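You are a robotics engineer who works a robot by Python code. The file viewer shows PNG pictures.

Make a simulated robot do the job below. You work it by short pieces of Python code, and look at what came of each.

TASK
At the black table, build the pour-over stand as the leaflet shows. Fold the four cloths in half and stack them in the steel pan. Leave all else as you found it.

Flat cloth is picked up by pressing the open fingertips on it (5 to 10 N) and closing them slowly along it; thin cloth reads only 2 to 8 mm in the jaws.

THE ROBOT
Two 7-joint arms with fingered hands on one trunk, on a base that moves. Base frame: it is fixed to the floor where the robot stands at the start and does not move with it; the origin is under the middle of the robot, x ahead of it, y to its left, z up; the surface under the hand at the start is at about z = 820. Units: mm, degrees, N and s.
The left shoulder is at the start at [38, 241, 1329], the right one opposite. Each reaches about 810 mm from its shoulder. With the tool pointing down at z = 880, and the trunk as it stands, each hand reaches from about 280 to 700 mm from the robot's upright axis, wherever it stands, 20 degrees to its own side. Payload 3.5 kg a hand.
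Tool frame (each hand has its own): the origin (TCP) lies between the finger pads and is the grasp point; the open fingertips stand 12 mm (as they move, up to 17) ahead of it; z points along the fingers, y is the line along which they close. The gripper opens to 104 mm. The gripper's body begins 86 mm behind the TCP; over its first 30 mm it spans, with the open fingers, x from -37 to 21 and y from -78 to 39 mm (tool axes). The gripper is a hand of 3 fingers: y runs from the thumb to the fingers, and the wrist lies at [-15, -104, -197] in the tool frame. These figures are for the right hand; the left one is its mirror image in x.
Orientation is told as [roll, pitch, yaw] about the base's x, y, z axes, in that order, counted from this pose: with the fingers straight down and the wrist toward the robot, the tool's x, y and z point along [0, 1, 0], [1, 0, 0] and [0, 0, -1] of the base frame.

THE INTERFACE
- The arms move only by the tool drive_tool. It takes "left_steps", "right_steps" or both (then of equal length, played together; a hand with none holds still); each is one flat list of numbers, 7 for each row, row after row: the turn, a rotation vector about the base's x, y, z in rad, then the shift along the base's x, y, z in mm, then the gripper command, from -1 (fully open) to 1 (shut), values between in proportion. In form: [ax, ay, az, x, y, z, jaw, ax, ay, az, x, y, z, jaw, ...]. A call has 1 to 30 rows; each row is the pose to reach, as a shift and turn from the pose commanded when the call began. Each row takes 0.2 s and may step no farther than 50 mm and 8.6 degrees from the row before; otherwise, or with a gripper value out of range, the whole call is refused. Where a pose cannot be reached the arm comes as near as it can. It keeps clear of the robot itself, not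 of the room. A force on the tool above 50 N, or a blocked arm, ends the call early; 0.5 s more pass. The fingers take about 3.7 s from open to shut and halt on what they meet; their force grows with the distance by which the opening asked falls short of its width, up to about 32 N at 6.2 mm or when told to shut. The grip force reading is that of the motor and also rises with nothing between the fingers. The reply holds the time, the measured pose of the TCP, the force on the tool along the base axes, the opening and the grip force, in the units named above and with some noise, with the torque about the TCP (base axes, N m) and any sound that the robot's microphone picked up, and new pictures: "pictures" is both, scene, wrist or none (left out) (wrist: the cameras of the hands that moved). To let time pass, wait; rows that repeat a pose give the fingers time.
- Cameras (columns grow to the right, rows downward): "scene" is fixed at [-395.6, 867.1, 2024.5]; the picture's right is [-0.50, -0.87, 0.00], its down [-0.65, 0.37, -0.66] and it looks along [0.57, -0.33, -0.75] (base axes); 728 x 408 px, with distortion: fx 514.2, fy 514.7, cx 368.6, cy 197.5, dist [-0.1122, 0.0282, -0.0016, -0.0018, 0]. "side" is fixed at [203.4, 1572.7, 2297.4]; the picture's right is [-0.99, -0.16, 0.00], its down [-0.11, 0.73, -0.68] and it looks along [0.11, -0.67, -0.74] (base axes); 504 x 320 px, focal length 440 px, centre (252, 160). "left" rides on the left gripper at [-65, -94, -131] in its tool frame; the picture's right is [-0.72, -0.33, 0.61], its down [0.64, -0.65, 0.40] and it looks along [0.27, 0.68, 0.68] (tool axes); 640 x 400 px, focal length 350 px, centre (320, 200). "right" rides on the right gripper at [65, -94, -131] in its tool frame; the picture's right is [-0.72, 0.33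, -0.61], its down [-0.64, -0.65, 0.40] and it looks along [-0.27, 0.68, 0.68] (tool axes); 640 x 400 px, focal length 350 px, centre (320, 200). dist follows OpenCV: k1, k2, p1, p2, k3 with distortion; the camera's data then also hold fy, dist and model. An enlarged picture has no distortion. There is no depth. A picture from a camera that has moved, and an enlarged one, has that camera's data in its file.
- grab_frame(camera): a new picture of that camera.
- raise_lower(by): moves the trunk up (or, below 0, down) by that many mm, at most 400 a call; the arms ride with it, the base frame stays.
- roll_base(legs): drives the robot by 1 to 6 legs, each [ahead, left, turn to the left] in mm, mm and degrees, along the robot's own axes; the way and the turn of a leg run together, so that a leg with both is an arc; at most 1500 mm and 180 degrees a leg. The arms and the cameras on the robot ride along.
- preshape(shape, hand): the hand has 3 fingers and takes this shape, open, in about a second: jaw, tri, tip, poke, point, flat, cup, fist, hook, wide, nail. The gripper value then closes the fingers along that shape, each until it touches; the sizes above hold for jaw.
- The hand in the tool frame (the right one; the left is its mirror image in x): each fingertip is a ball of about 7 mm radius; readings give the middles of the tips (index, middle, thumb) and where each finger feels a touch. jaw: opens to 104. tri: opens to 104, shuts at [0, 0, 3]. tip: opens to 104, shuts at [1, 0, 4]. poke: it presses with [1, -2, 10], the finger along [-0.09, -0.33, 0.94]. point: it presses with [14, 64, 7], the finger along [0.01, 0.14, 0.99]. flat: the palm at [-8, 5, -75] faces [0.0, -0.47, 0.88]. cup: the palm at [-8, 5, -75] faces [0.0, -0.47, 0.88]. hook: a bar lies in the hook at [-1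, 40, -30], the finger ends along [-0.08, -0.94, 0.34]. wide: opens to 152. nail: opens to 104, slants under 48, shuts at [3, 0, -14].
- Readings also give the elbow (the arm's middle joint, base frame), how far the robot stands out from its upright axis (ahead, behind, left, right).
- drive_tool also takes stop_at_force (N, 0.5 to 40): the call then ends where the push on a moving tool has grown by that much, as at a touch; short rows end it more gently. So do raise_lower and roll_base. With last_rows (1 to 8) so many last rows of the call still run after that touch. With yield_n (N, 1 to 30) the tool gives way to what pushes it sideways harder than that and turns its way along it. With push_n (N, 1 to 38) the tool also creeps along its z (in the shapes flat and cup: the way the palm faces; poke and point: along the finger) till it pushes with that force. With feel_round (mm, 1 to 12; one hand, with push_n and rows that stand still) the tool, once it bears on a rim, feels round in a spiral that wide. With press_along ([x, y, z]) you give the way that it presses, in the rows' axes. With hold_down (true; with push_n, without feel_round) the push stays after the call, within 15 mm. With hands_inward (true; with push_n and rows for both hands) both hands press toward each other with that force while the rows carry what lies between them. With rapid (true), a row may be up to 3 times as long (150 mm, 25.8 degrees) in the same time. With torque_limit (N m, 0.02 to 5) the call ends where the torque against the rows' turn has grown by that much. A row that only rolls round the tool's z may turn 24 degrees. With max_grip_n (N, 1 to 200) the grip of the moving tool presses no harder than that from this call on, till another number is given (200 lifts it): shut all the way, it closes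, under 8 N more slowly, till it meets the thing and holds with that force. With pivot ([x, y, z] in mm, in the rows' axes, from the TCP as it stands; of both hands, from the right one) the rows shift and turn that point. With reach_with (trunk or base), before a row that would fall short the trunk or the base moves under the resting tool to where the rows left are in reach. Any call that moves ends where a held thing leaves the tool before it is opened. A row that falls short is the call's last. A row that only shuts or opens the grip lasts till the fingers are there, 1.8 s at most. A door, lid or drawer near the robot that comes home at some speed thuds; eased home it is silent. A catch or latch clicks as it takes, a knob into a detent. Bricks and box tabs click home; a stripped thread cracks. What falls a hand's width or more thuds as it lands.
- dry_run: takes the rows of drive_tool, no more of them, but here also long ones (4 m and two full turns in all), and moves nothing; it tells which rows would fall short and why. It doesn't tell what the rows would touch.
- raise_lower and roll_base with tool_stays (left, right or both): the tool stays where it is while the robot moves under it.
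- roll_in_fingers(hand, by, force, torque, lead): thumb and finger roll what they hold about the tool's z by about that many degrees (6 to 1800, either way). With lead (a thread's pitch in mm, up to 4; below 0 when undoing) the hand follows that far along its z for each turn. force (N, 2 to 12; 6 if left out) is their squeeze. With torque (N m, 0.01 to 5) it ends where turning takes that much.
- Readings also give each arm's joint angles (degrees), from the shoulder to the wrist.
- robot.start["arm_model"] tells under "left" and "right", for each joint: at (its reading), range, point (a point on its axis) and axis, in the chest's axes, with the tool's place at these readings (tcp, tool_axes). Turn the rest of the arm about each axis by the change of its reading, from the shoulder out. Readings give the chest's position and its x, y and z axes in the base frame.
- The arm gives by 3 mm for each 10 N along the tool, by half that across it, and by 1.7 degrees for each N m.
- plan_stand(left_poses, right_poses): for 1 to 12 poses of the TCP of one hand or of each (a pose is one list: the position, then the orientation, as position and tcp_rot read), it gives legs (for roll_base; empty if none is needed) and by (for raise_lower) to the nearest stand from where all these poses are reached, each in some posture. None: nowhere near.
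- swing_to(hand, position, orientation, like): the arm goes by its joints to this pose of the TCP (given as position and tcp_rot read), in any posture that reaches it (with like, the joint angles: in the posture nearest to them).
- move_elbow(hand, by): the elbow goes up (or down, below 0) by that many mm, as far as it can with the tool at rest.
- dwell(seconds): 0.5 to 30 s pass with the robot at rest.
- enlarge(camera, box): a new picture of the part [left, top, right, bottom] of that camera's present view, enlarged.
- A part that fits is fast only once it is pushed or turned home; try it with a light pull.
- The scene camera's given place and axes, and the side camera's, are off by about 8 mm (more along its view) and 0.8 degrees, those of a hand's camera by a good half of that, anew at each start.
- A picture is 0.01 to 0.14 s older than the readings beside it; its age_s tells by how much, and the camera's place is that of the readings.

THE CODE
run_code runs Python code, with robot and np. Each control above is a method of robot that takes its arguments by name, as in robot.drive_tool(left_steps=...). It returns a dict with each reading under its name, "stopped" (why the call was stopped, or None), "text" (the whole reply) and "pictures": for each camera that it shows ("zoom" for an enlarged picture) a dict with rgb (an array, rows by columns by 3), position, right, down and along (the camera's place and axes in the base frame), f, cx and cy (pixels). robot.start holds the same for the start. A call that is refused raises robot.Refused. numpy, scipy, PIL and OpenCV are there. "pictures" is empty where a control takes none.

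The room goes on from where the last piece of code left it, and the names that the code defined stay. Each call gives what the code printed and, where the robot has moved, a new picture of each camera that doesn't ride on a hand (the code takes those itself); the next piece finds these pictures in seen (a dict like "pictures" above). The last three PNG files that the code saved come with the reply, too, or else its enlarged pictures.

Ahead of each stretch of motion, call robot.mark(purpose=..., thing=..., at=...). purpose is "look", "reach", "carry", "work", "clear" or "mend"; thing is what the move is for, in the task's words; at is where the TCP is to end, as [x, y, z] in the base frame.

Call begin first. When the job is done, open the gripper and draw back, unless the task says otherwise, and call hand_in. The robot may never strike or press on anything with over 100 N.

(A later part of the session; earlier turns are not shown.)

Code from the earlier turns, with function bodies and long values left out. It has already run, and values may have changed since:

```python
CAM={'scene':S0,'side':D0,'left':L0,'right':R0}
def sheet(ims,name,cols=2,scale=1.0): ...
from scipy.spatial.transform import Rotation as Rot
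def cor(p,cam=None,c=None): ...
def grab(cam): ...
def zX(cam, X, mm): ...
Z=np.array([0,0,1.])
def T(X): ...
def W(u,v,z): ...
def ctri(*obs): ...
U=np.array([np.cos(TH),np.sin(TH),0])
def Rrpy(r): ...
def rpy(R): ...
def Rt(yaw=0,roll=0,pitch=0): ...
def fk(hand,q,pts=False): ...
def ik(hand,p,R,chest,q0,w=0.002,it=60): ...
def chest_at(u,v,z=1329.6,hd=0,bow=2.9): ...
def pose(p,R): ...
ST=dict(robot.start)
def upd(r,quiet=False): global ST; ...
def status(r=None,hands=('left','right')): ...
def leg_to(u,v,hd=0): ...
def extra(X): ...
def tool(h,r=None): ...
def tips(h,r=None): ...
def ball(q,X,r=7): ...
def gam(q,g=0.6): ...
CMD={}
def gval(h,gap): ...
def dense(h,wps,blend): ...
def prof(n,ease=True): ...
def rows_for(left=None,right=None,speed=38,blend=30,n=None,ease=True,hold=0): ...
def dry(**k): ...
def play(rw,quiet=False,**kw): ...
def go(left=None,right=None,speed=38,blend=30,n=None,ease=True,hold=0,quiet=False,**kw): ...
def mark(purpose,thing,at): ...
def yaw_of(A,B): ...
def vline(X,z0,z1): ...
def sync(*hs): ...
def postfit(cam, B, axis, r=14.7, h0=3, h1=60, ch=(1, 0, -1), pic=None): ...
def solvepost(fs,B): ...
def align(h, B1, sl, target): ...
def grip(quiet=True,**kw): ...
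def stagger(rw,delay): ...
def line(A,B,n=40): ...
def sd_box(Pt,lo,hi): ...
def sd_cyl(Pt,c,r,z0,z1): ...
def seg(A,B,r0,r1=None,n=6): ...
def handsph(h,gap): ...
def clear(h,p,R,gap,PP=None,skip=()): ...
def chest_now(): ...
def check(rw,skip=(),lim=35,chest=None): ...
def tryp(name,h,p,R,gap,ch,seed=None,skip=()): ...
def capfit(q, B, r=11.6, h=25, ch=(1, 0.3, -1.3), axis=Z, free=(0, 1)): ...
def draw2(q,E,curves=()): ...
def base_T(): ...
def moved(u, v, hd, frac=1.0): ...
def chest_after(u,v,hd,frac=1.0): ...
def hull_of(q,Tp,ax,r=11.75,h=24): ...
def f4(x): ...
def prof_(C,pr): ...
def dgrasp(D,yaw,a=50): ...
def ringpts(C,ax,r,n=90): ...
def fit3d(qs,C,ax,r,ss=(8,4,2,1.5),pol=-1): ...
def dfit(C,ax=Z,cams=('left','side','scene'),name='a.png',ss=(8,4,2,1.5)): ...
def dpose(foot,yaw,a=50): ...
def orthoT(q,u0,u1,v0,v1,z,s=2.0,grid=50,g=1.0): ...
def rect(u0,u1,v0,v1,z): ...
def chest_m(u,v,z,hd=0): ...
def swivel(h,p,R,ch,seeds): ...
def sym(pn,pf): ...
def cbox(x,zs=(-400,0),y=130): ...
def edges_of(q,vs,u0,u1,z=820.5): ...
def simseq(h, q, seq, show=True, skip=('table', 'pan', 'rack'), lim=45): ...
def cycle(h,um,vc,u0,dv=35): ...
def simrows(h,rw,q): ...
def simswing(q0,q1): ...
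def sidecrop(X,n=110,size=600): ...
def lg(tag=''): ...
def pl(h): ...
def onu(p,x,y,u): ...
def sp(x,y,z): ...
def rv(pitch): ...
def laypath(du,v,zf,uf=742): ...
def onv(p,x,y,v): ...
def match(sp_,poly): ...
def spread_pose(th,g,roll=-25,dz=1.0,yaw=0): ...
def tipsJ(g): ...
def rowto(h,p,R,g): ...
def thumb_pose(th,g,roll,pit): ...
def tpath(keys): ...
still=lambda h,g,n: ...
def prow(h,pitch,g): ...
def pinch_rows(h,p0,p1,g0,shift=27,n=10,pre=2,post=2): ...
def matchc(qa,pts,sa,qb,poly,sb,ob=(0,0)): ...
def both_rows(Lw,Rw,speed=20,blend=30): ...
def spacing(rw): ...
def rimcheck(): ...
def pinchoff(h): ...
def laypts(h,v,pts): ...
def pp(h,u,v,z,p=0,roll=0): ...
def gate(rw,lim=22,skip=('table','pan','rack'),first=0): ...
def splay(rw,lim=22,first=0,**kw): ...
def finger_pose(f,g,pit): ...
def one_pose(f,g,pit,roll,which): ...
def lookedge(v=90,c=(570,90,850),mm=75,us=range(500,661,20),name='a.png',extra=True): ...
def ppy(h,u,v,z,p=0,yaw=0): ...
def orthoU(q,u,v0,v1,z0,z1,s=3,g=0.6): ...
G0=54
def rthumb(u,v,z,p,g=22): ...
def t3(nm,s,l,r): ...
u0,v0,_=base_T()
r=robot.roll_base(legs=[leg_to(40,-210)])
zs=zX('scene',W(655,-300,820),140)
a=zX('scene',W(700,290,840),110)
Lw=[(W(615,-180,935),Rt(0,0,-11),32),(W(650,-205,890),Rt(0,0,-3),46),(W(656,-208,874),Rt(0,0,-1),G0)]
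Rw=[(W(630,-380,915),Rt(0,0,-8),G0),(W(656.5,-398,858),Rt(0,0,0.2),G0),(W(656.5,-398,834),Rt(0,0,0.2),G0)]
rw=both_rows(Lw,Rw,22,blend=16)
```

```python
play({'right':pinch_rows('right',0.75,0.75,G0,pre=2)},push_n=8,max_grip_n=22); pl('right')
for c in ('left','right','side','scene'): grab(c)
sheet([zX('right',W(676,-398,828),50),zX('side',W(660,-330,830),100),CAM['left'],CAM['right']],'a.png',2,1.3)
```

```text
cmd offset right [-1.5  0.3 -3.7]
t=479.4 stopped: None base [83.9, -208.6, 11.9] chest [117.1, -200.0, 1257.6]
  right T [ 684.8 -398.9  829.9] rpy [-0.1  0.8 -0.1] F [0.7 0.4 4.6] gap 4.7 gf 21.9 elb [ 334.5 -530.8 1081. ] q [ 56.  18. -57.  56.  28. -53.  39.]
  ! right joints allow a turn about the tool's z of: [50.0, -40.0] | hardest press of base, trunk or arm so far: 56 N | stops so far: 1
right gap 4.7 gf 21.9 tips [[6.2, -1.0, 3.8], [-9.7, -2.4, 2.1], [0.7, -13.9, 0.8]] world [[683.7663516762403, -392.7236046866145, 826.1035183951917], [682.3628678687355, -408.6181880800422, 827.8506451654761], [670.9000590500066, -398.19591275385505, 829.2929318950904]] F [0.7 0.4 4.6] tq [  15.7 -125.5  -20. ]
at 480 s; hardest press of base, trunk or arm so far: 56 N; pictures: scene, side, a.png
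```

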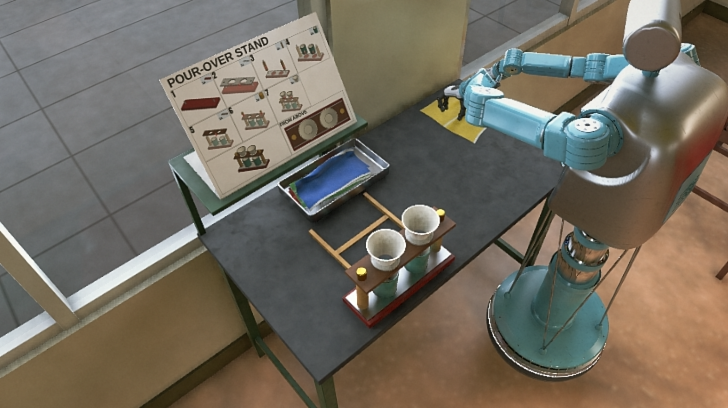

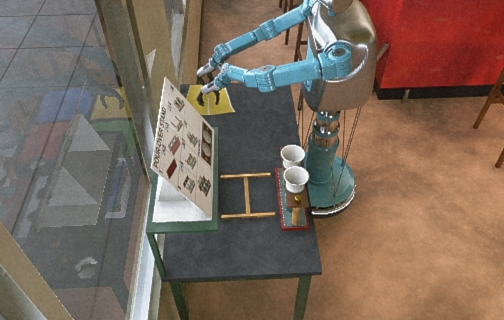

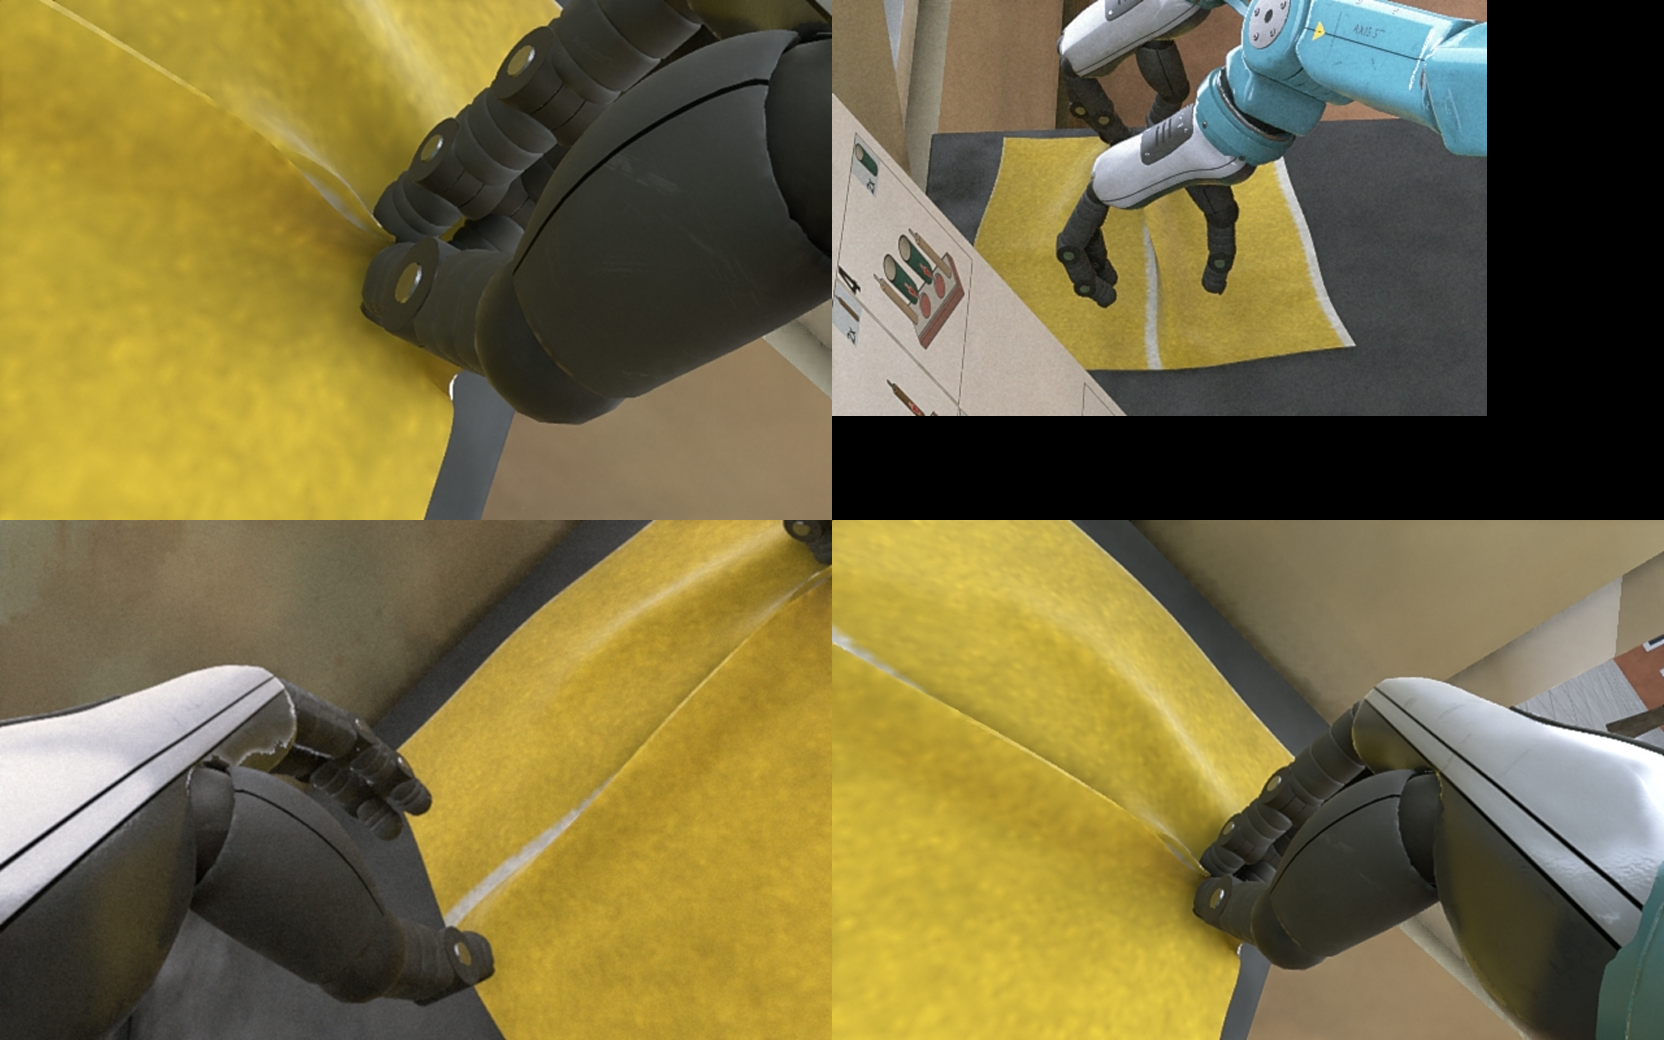

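```python
b=zX('side',W(670,-340,825),90)
sheet([orthoT(b,520,810,-450,-150,821,2.6,50),gam(zX('right',W(678,-385,832),22),1.3)],'a.png',2,1.0)
sheet([gam(zX('left',W(678,-385,832),35),1.3),gam(zX('scene',W(678,-385,832),35),1.1)],'c.png',2,1.3)
```

```text
at 480 s; hardest press of base, trunk or arm so far: 56 N; pictures: a.png, c.png
```

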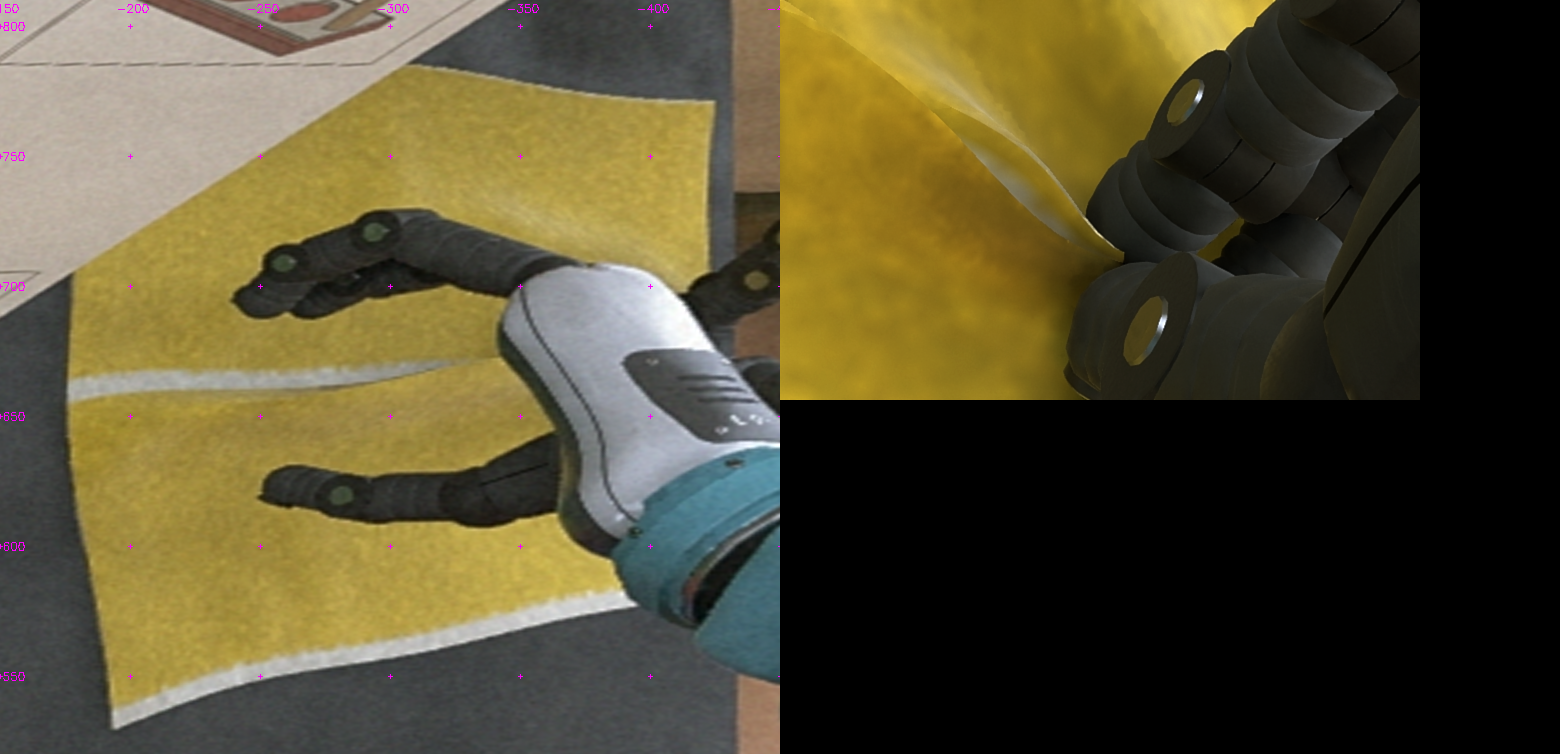

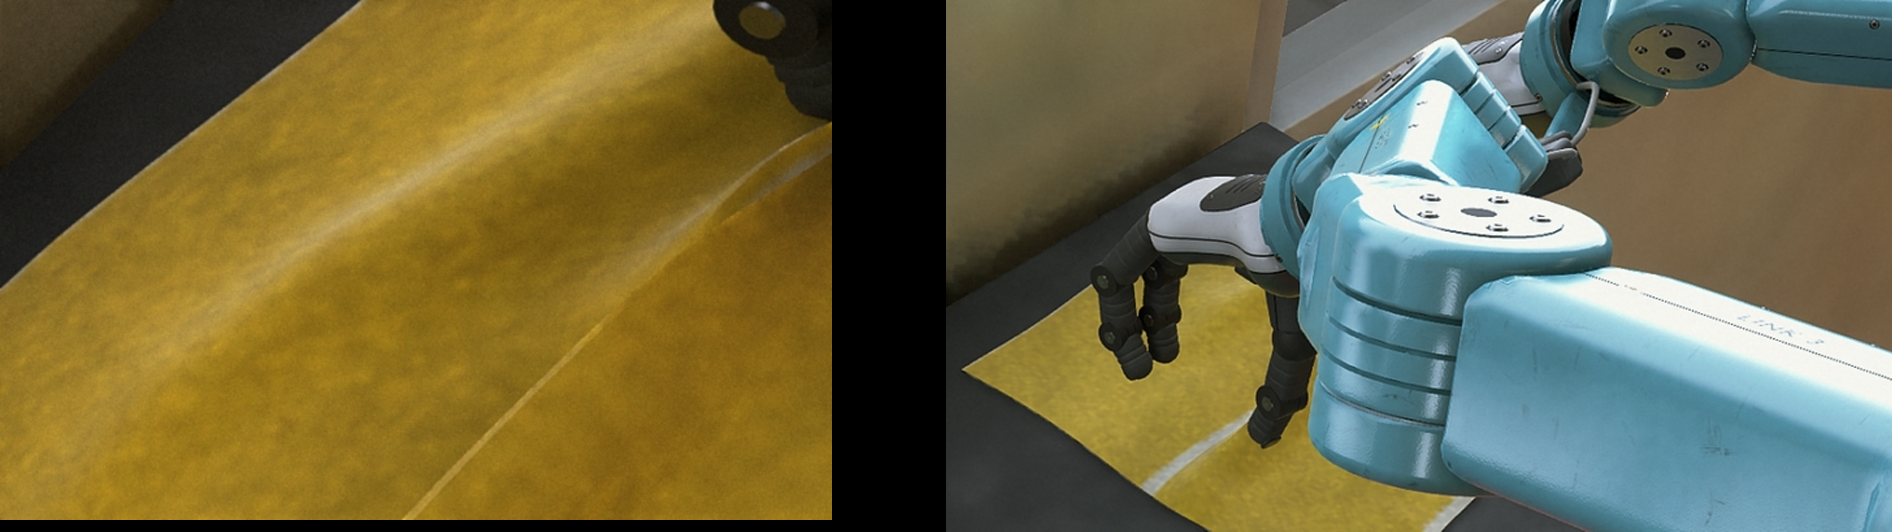

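```python
mark('work','yellow cloth',W(650,-390,900))
rw=rows_for(right=[(W(678,-398,852),Rt(0,0,0),0),(W(652,-390,902),Rt(0,0,0),0)],speed=10,blend=14)
splay(rw,lim=25); pl('right')
for c in ('left','right','side','scene'): grab(c)
b=zX('side',W(655,-230,830),70); l=zX('left',W(655,-215,830),60)
sheet([l,b,CAM['left'],CAM['right']],'a.png',2,1.3)
sheet([gam(zX('right',W(645,-380,900),25),1.2)],'c.png',1,1.5)
```

```text
gate right 10 rows {} elbow [ 323. -572. 1088.]
t=482.6 stopped: None base [84.0, -208.6, 11.9] chest [117.6, -200.0, 1257.6]
  right T [ 652.3 -390.   901.9] rpy [-0.1  0.4  0. ] F [ 0.4 -0.4 -0.2] gap 0.0 gf 22.2 elb [ 323.7 -569.5 1087. ] q [ 55.  26. -55.  80.  28. -69.  44.]
  ! right joints allow a turn about the tool's z of: [80.0, -80.0] | hardest press of base, trunk or arm so far: 56 N | stops so far: 1
right gap 0.0 gf 22.2 tips [[6.2, -1.0, 3.8], [-10.1, -3.0, 2.7], [1.6, -12.6, 2.5]] world [[651.3036887371844, -383.78816764896266, 898.0962588790384], [649.3116154592486, -400.08622296144677, 899.2386410771413], [639.7131030946878, -388.3858917158881, 899.4852361532812]] F [ 0.4 -0.4 -0.2] tq [66.7 27.5 40. ]
at 483 s; hardest press of base, trunk or arm so far: 56 N; pictures: scene, side, a.png, c.png
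```

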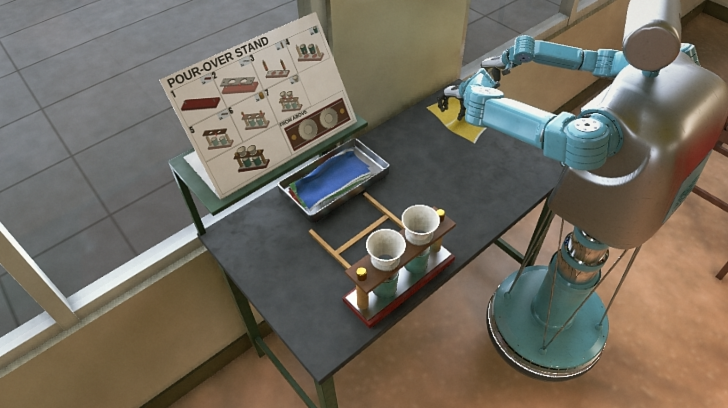

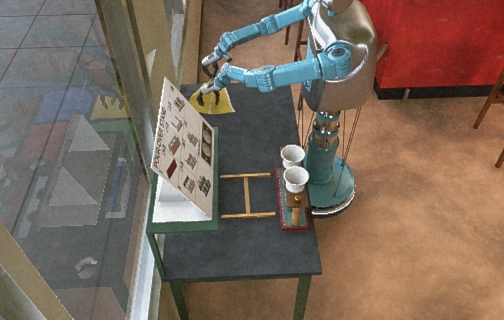

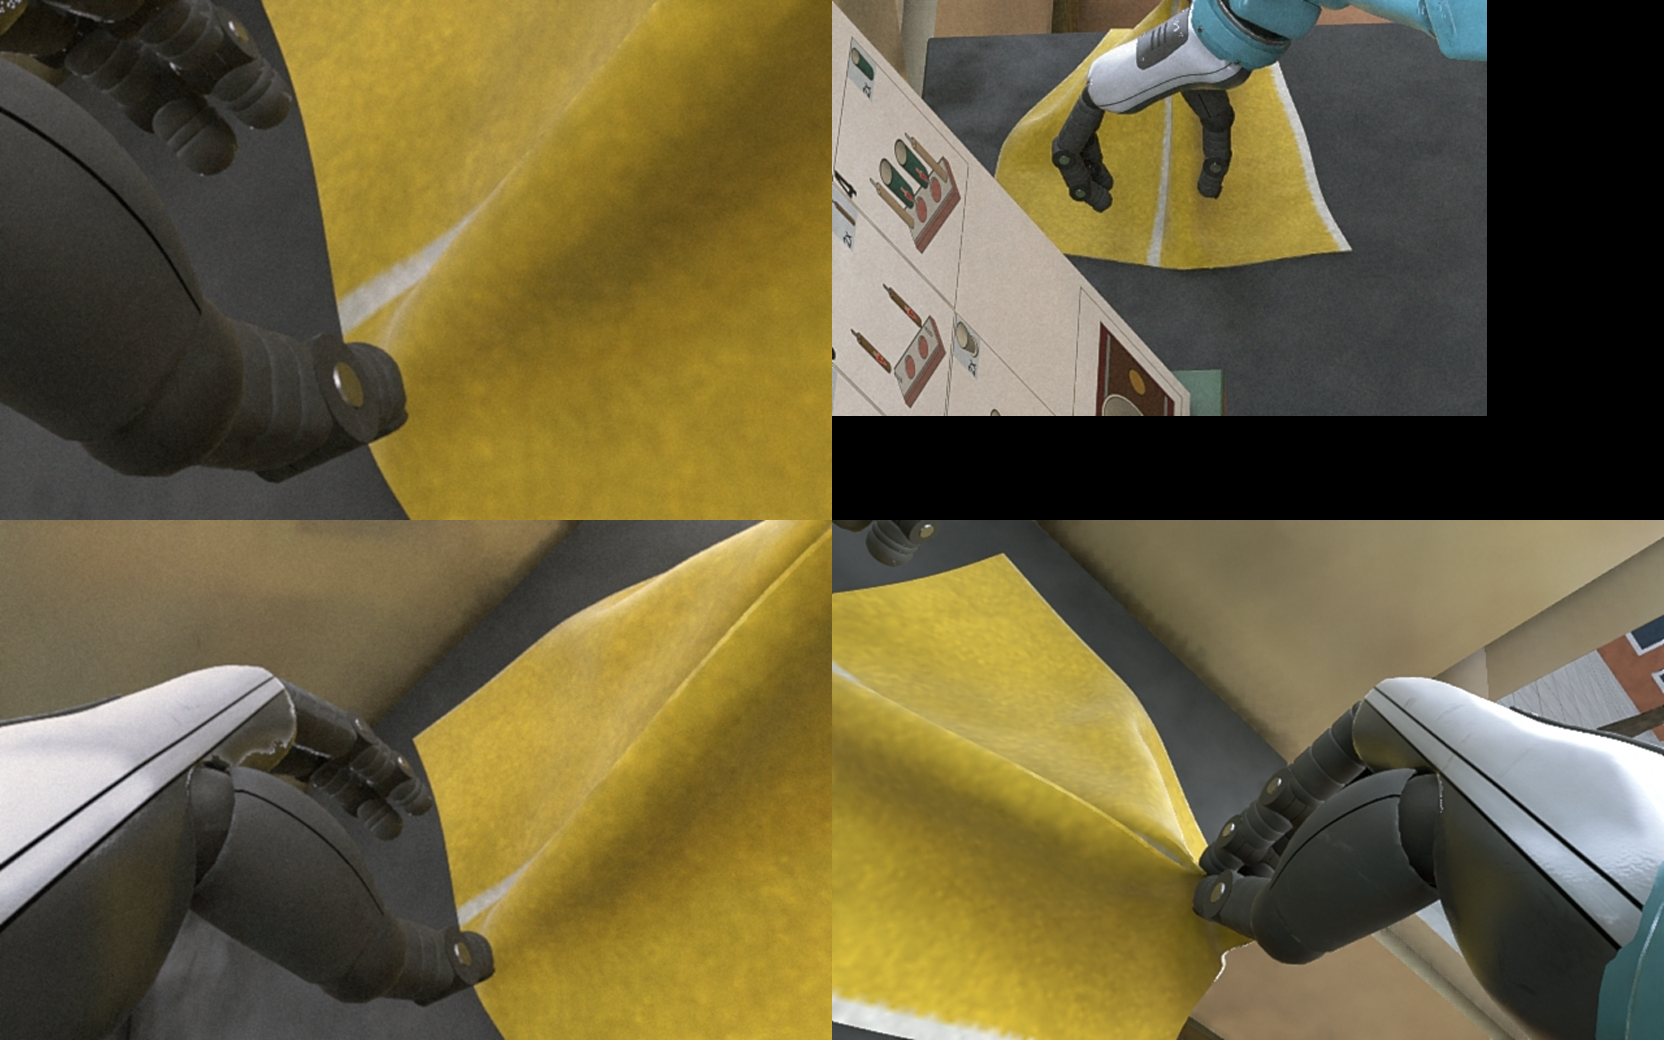

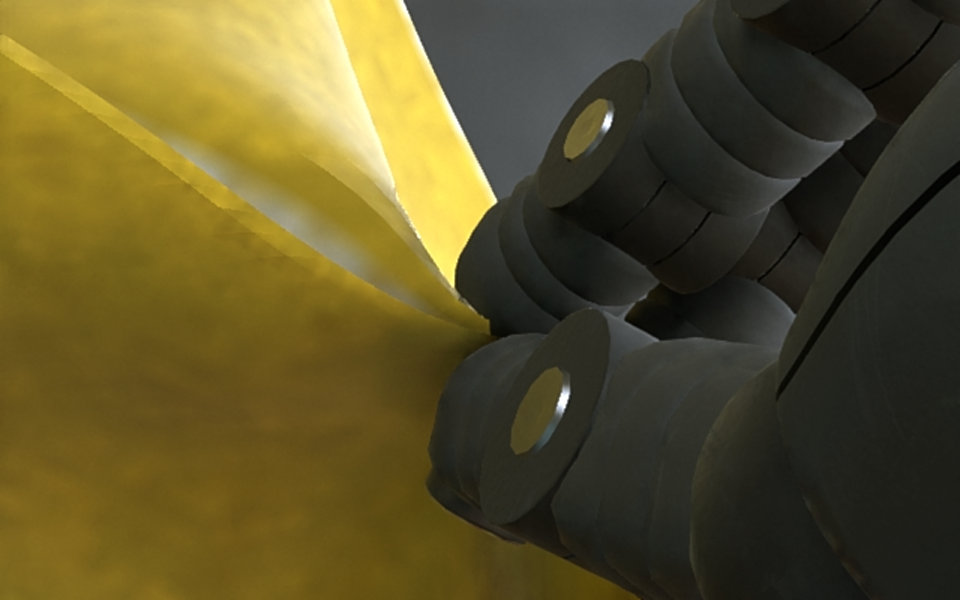

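```python
b2=zX('side',W(655,-200,830),30); L=cor(CAM['left'],'left')
im=b2['rgb'].astype(float); wh=im[...,2]
pts=[]
for y in range(85,200,12):
    idx=np.where(wh[y]>140)[0]; idx=idx[(idx>215)&(idx<285)]
    if len(idx): pts.append((float(idx.max()+0.5),y))
matchc(b2,pts,1,l,[(343,335),(380,308),(410,288),(440,262),(465,232),(500,188),(540,135),(600,65),(655,0)],1.3)
sheet([orthoT(b2,530,790,-300,-150,821,3.5,25),orthoT(L,530,790,-300,-150,821,3.5,25),orthoT(zX('scene',W(660,-200,825),60),530,790,-300,-150,821,3.5,25)],'a.png',3,1)
```

```text
(259.5, 85) [ 648. -266.  857.] [0.0, 0.0]
(257.5, 97) [ 650. -259.  850.] [0.0, 0.0]
(257.5, 109) [ 650. -249.  845.] [0.0, 0.0]
(254.5, 133) [ 653. -233.  832.] [0.0, 0.0]
(252.5, 145) [ 655. -225.  825.] [0.0, 0.0]
(253.5, 157) [ 654. -212.  823.] [0.0, 0.0]
(251.5, 169) [ 656. -200.  820.] [0.0, 0.0]
(251.5, 181) [ 656. -185.  820.] [0.3, 0.3]
at 483 s; hardest press of base, trunk or arm so far: 56 N; pictures: a.png
```

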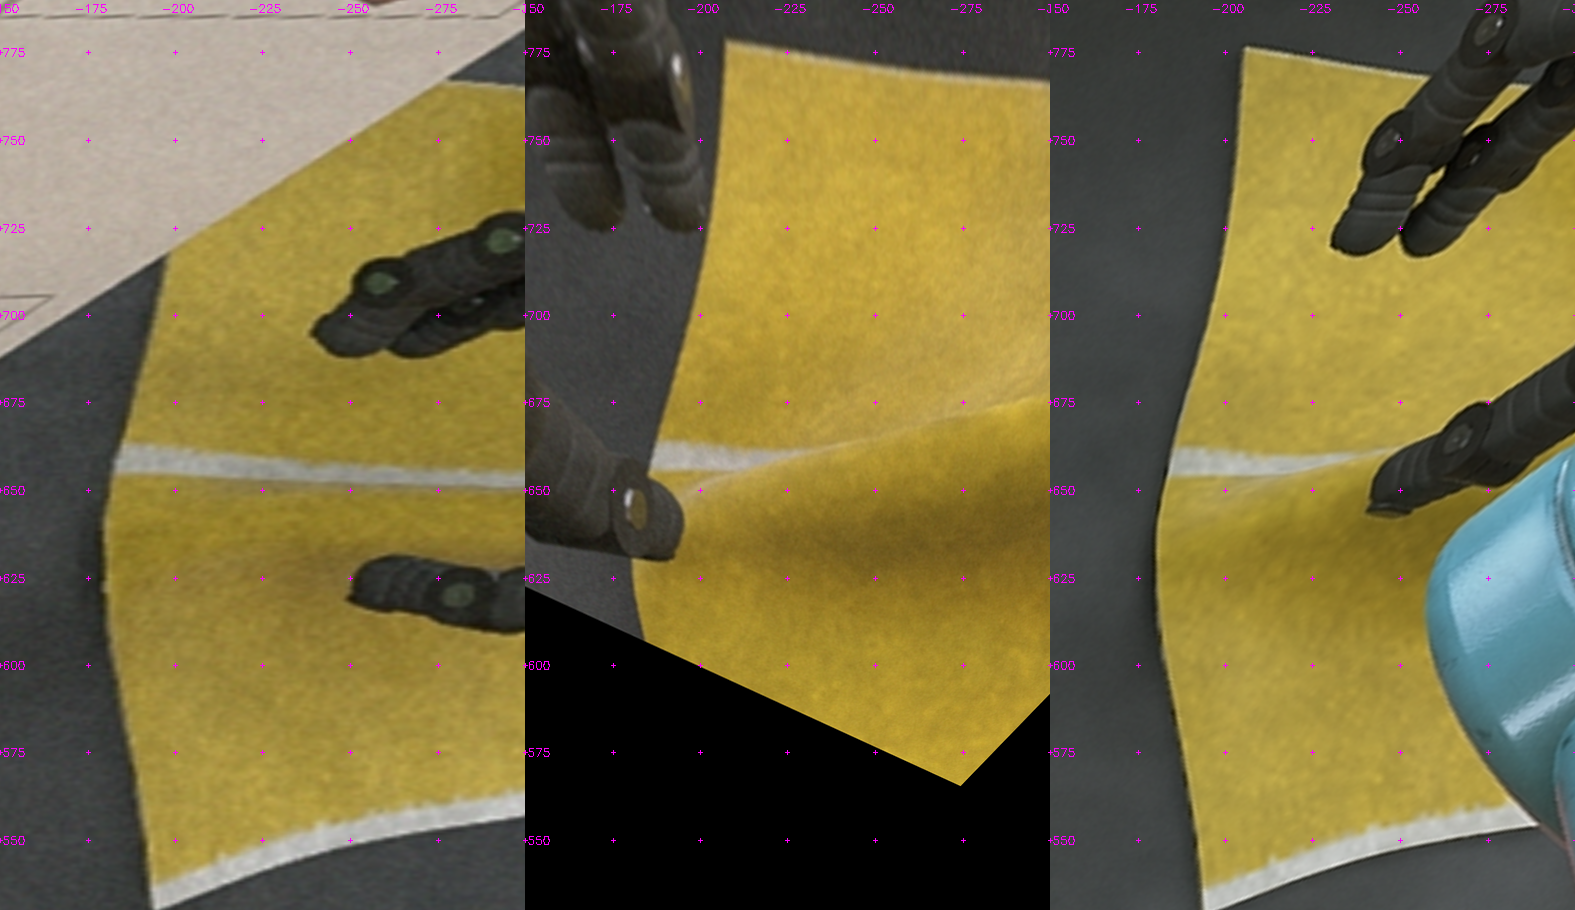

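```python
G1=43; yl=-10
def prowy(h,yaw,pitch,g): return [*Rot.from_matrix(Rt(yaw,0,pitch)@CMD[h][1].T).as_rotvec(),0,0,0,gval(h,g)]
mark('reach','yellow cloth',W(655.5,-217,833))
rw=rows_for(left=[(W(655.5,-217,858),Rt(yl,0,0.4),G1),(W(655.5,-217,834.5),Rt(yl,0,0.4),G1)],speed=12,blend=10); rw['left'][:,6]=gval('left',G1)
check(rw); ext=np.vstack([rw['left'],rw['left'][-1]+[0,0,0,*(U*10-Z*3),0]]); print(robot.dry_run(left_steps=ext.ravel().tolist())['text'][:200])
splay(rw,lim=25,max_grip_n=22); pl('left')
mark('work','yellow cloth',W(664,-218,832))
play({'left':still('left',G1,4)},push_n=7); pl('left')
for c in ('left','side'): grab(c)
sheet([zX('left',W(655,-217,825),50),zX('side',W(655,-230,830),60)],'a.png',2,1.3)
```

```text
check left 8 rows, ik err 0 {'table': (3, 7)} elbow [ 378.1   -5.4 1153. ] q [  77.   -0. -108.   48.   51.  -42.   64.]
every row is in reach
left fingertips at the last pose, as now bent (base frame): [[730.0, -88.0, 827.0], [729.0, -70.0, 827.0], [661.0, -83.0, 829.0]]
gate left 8 rows {} elbow [ 378.   -5. 1153.]
t=484.6 stopped: None base [84.0, -208.6, 11.9] chest [117.7, -200.0, 1257.7]
  left T [ 655.7 -217.2  834.3] rpy [  0.3   0.5 -10. ] F [ 0.1 -0.   1.1] gap 44.3 gf 0.1 elb [ 377.7   -8.2 1154. ] q [  77.   -1. -109.   48.   52.  -42.   64.]
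  ! left joints allow a turn about the tool's z of: [20.0, -30.0] | hardest press of base, trunk or arm so far: 56 N | stops so far: 1
left gap 44.3 gf 0.1 tips [[-6.0, 28.8, 3.8], [10.8, 28.1, 2.9], [0.6, -30.4, 2.0]] world [[682.9439362257971, -228.06726290500734, 830.2174579707075], [685.1795185674601, -211.4073082159108, 831.2114807827676], [625.8057287310061, -211.30010164936562, 832.5685317061606]] F [ 0.1 -0.   1.1] tq [35.3 74.5 20. ]
  cmd offset left [-1.4 -0.6 -3.9]
t=485.9 stopped: None base [84.0, -208.6, 11.9] chest [116.7, -200.0, 1257.8]
  left T [ 657.1 -216.9  832.9] rpy [ 0.3 -0.1 -9.9] F [-0.7  1.9  8.4] gap 42.1 gf 0.1 elb [ 377.5   -9.2 1152. ] q [  77.   -1. -109.   47.   51.  -41.   65.]
  ! left joints allow a turn about the tool's z of: [20.0, -30.0] | hardest press of base, trunk or arm so far: 56 N | stops so far: 1
left gap 42.1 gf 0.1 tips [[-6.1, 27.3, 4.2], [11.1, 28.4, 3.8], [0.6, -30.4, 2.0]] world [[683.000074902785, -227.5513244241708, 828.7157721031011], [687.0396308462736, -210.79871414623503, 829.2077443127096], [627.305439256124, -211.04156535181244, 830.8501140528274]] F [-0.7  1.9  8.4] tq [ -56.8 -182.4   40. ]
at 486 s; hardest press of base, trunk or arm so far: 56 N; pictures: scene, side, a.png
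```

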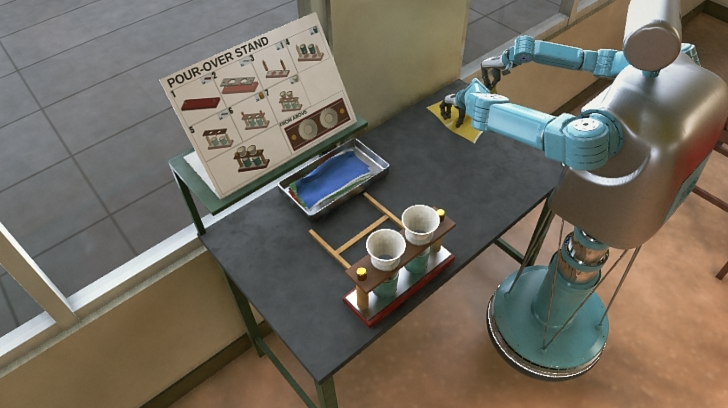

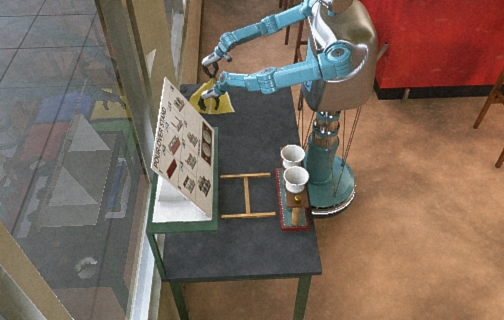

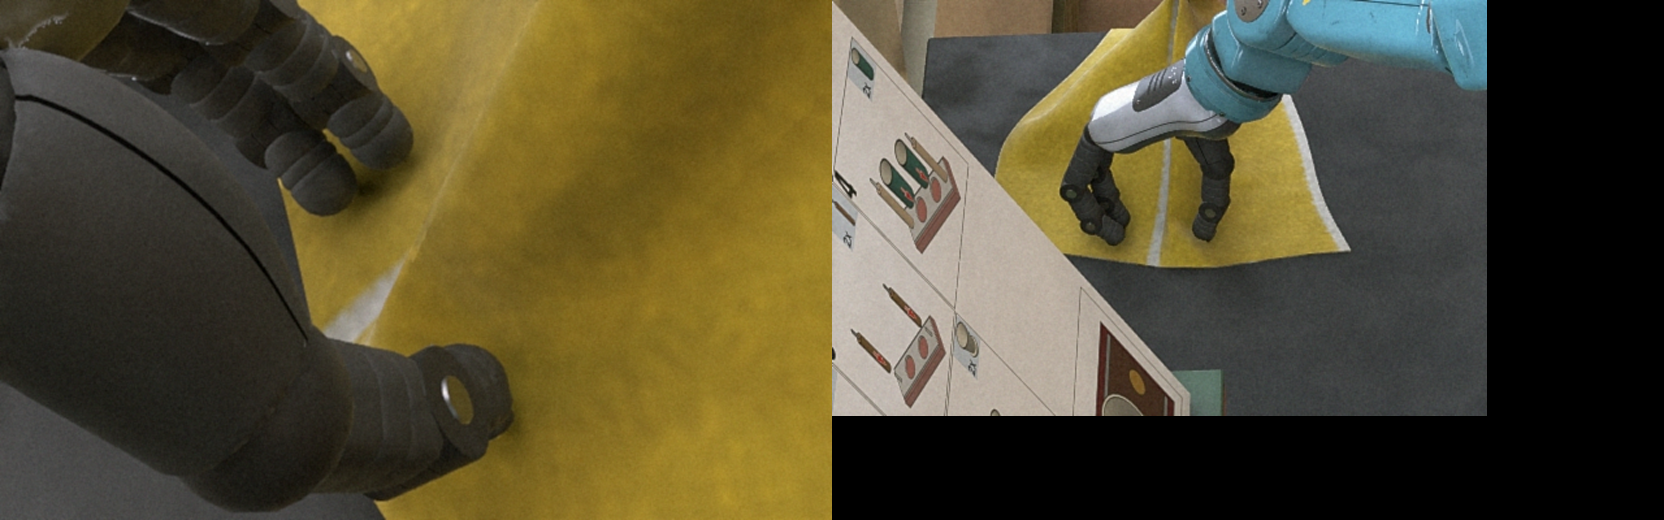

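```python
play({'left':np.array([prowy('left',yl,-1.0,G1)]*3)},push_n=7); pl('left')
tq=T(np.array(ST['left_ft_torque'])*1000)[1]-74; print('net torque',tq)
if -110<tq<150:
    ya=Rt(yl,0,0)[:,1]; rows=[]
    for i in range(1,9):
        r_=prowy('left',yl,-1.0+0.5*i/8,0); r_[3:6]=ya*14*i/8; rows.append(r_)
    rows+=[rows[-1]]*2
    play({'left':np.array(rows)},push_n=7,max_grip_n=22); pl('left')
    for c in ('left','side','right'): grab(c)
    sheet([zX('left',W(668,-219,830),50),zX('side',W(660,-230,830),60),CAM['left'],CAM['right']],'a.png',2,1.3)
```

```text
cmd offset left [-0.6 -0.  -4.5]
t=487.0 stopped: None base [84.0, -208.6, 11.9] chest [116.8, -200.1, 1257.8]
  left T [ 656.8 -217.3  832.8] rpy [ 0.  -0.6 -9.9] F [-0.6  0.8  8.5] gap 42.5 gf 0.0 elb [ 377.9   -7.2 1152. ] q [  77.   -1. -109.   48.   50.  -41.   66.]
  ! left_touch: [-, -, [-4.1, -32.9, 11.9]] | left joints allow a turn about the tool's z of: [20.0, -30.0] | hardest press of base, trunk or arm so far: 56 N | stops so far: 1
left gap 42.5 gf 0.0 tips [[-7.0, 29.3, 3.8], [11.3, 28.7, 3.2], [-0.4, -28.9, 2.2]] world [[684.4499871615905, -229.24035306575584, 829.307031631017], [686.9990669981959, -211.10862035049198, 829.9007156621666], [628.2379947023744, -212.73002588013077, 830.2974860664364]] F [-0.6  0.8  8.5] tq [ 62.7 262.8  20. ]
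net torque 188.80649636516034
at 487 s; hardest press of base, trunk or arm so far: 56 N; pictures: scene, side
```

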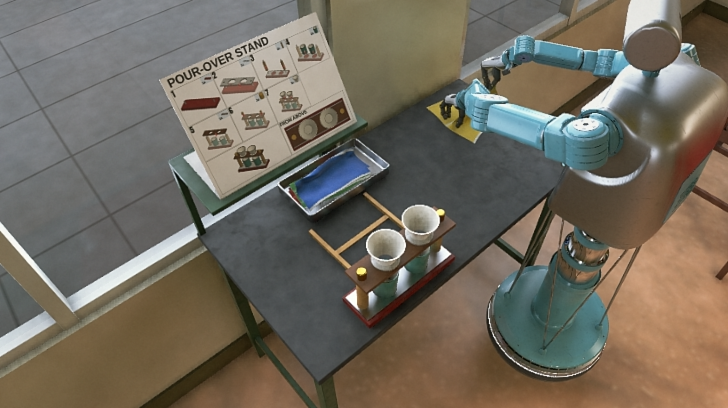

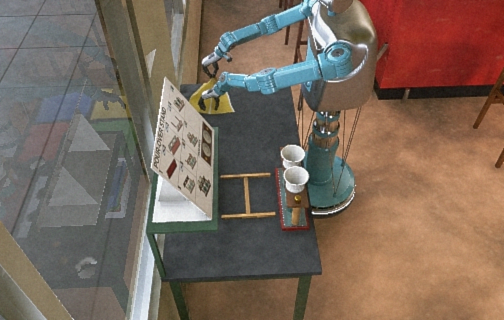

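```python
ya=Rt(yl,0,0)[:,1]; rows=[prowy('left',yl,-0.55,G1)]
for i in range(1,9):
    r_=prowy('left',yl,-0.55+0.5*i/8,0); r_[3:6]=ya*14*i/8; rows.append(r_)
rows+=[rows[-1]]*3
play({'left':np.array(rows)},push_n=7,max_grip_n=22); pl('left')
for c in ('left','side','right'): grab(c)
sheet([zX('left',W(668,-219,830),50),zX('side',W(660,-230,830),60),CAM['left'],CAM['right']],'a.png',2,1.3)
```

```text
cmd offset left [-0.4 -0.2 -3.4]
t=489.9 stopped: None base [84.0, -208.5, 11.9] chest [117.1, -199.7, 1257.8]
  left T [ 670.2 -220.2  831.3] rpy [ -0.4  -0.1 -10.3] F [ 0.2 -0.6  9. ] gap 1.4 gf 22.0 elb [ 373.   -26.6 1146. ] q [  75.   -4. -107.   38.   56.  -38.   57.]
  ! left_touch: [-, -, [-3.9, -16.6, 11.5]] | left joints allow a turn about the tool's z of: [10.0, -20.0] | hardest press of base, trunk or arm so far: 56 N | stops so far: 1
left gap 1.4 gf 22.0 tips [[-4.2, -1.1, 2.2], [11.7, -0.8, 2.2], [0.6, -14.1, 2.1]] world [[668.4132213670952, -224.1520025116091, 829.1274583505473], [671.5514629814238, -208.56228685924077, 829.0169800793852], [656.4809757265623, -217.10433653650787, 829.1712564941647]] F [ 0.2 -0.6  9. ] tq [ 41.1 205.9  40. ]
at 490 s; hardest press of base, trunk or arm so far: 56 N; pictures: scene, side, a.png
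```

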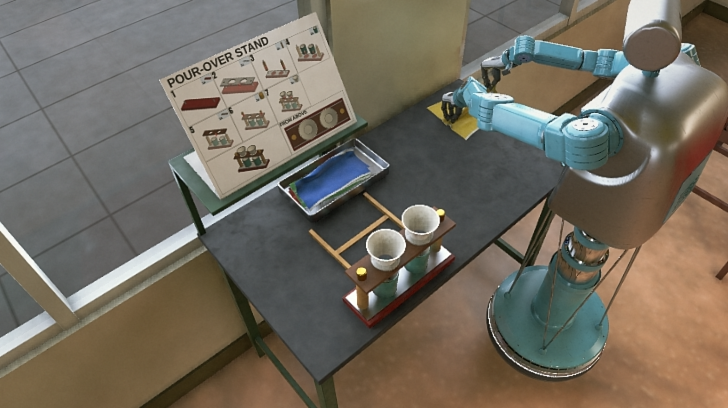

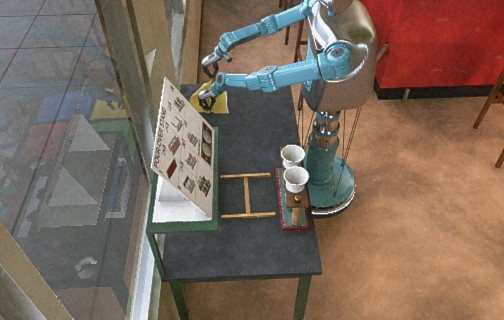

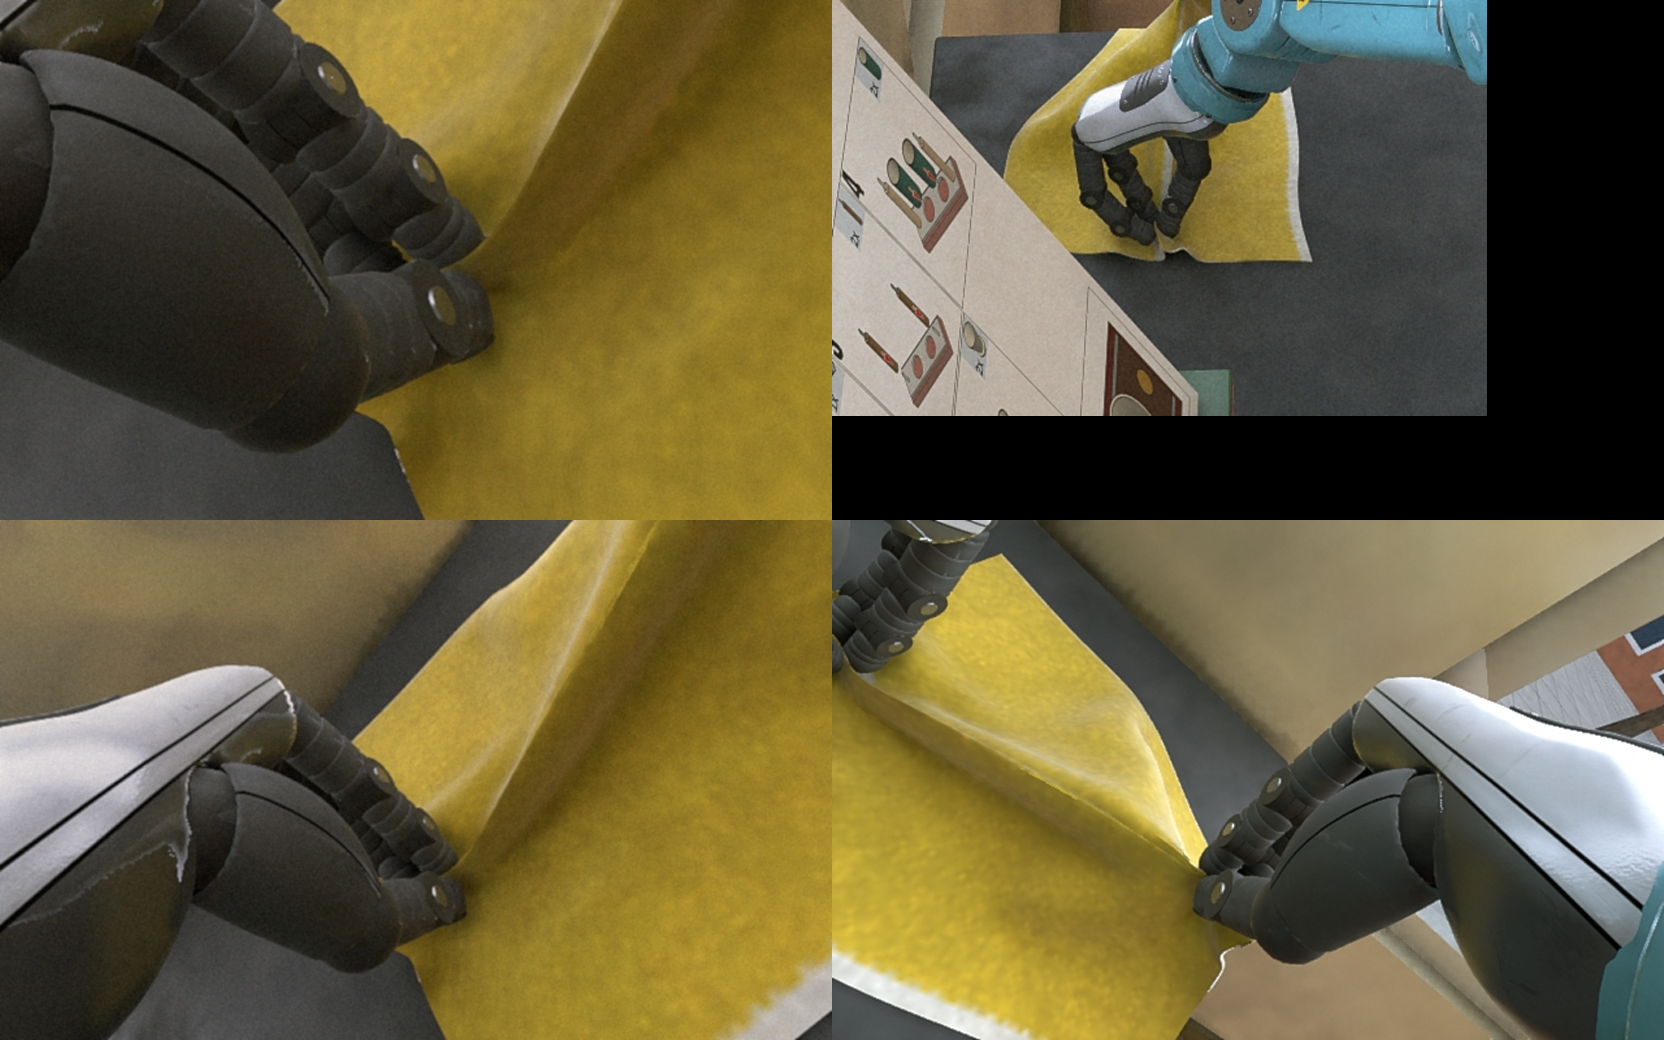

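```python
mark('carry','yellow cloth',W(553,-152,971))
Lw=[ppy('left',660,-213,850,-1,-9),ppy('left',655,-210,880,-3,-7)]
Rw=[ppy('right',645,-391,903,0),ppy('right',644,-394,915,-3)]
rw=both_rows(Lw,Rw,12,blend=14); print(spacing(rw))
splay(rw,lim=25); pl('left')
for c in ('left','side','right'): grab(c)
sheet([zX('left',W(655,-212,872),45),zX('side',W(655,-230,860),60),CAM['left'],CAM['right']],'a.png',2,1.3)
```

```text
[186, 185, 185, 186, 186, 187, 187]
gate left 7 rows {} elbow [ 388.   19. 1182.]
gate right 7 rows {} elbow [ 317. -582. 1087.]
t=492.2 stopped: None base [84.0, -208.6, 11.9] chest [117.8, -200.0, 1257.2]
  left T [ 662.5 -210.1  882.2] rpy [ 0.  -2.8 -6.9] F [-0.2 -1.4  0.2] gap 0.0 gf 22.1 elb [ 384.8   22.  1171. ] q [  80.    5. -103.   60.   44.  -50.   71.]
  right T [ 651.4 -393.9  917.8] rpy [-0.1 -2.6  0.4] F [ 0.2  1.1 -0.7] gap 0.0 gf 22.2 elb [ 318.2 -581.6 1087. ] q [ 54.  28. -54.  85.  26. -69.  46.]
  ! left joints allow a turn about the tool's z of: [30.0, -40.0] | right joints allow a turn about the tool's z of: [90.0, -90.0] | hardest press of base, trunk or arm so far: 56 N | stops so far: 1
left gap 0.0 gf 22.1 tips [[-6.2, -0.1, 3.2], [8.1, -2.1, 3.0], [-0.5, -14.6, 3.5]] world [[661.7886914157162, -216.24430930489814, 878.9989353835279], [661.5138047655087, -201.8067187600252, 879.100997071405], [648.110224360215, -208.8474485797184, 877.9909718802891]] F [-0.2 -1.4  0.2] tq [-31.4  -3.9   0. ]
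at 492 s; hardest press of base, trunk or arm so far: 56 N; pictures: scene, side, a.png
```

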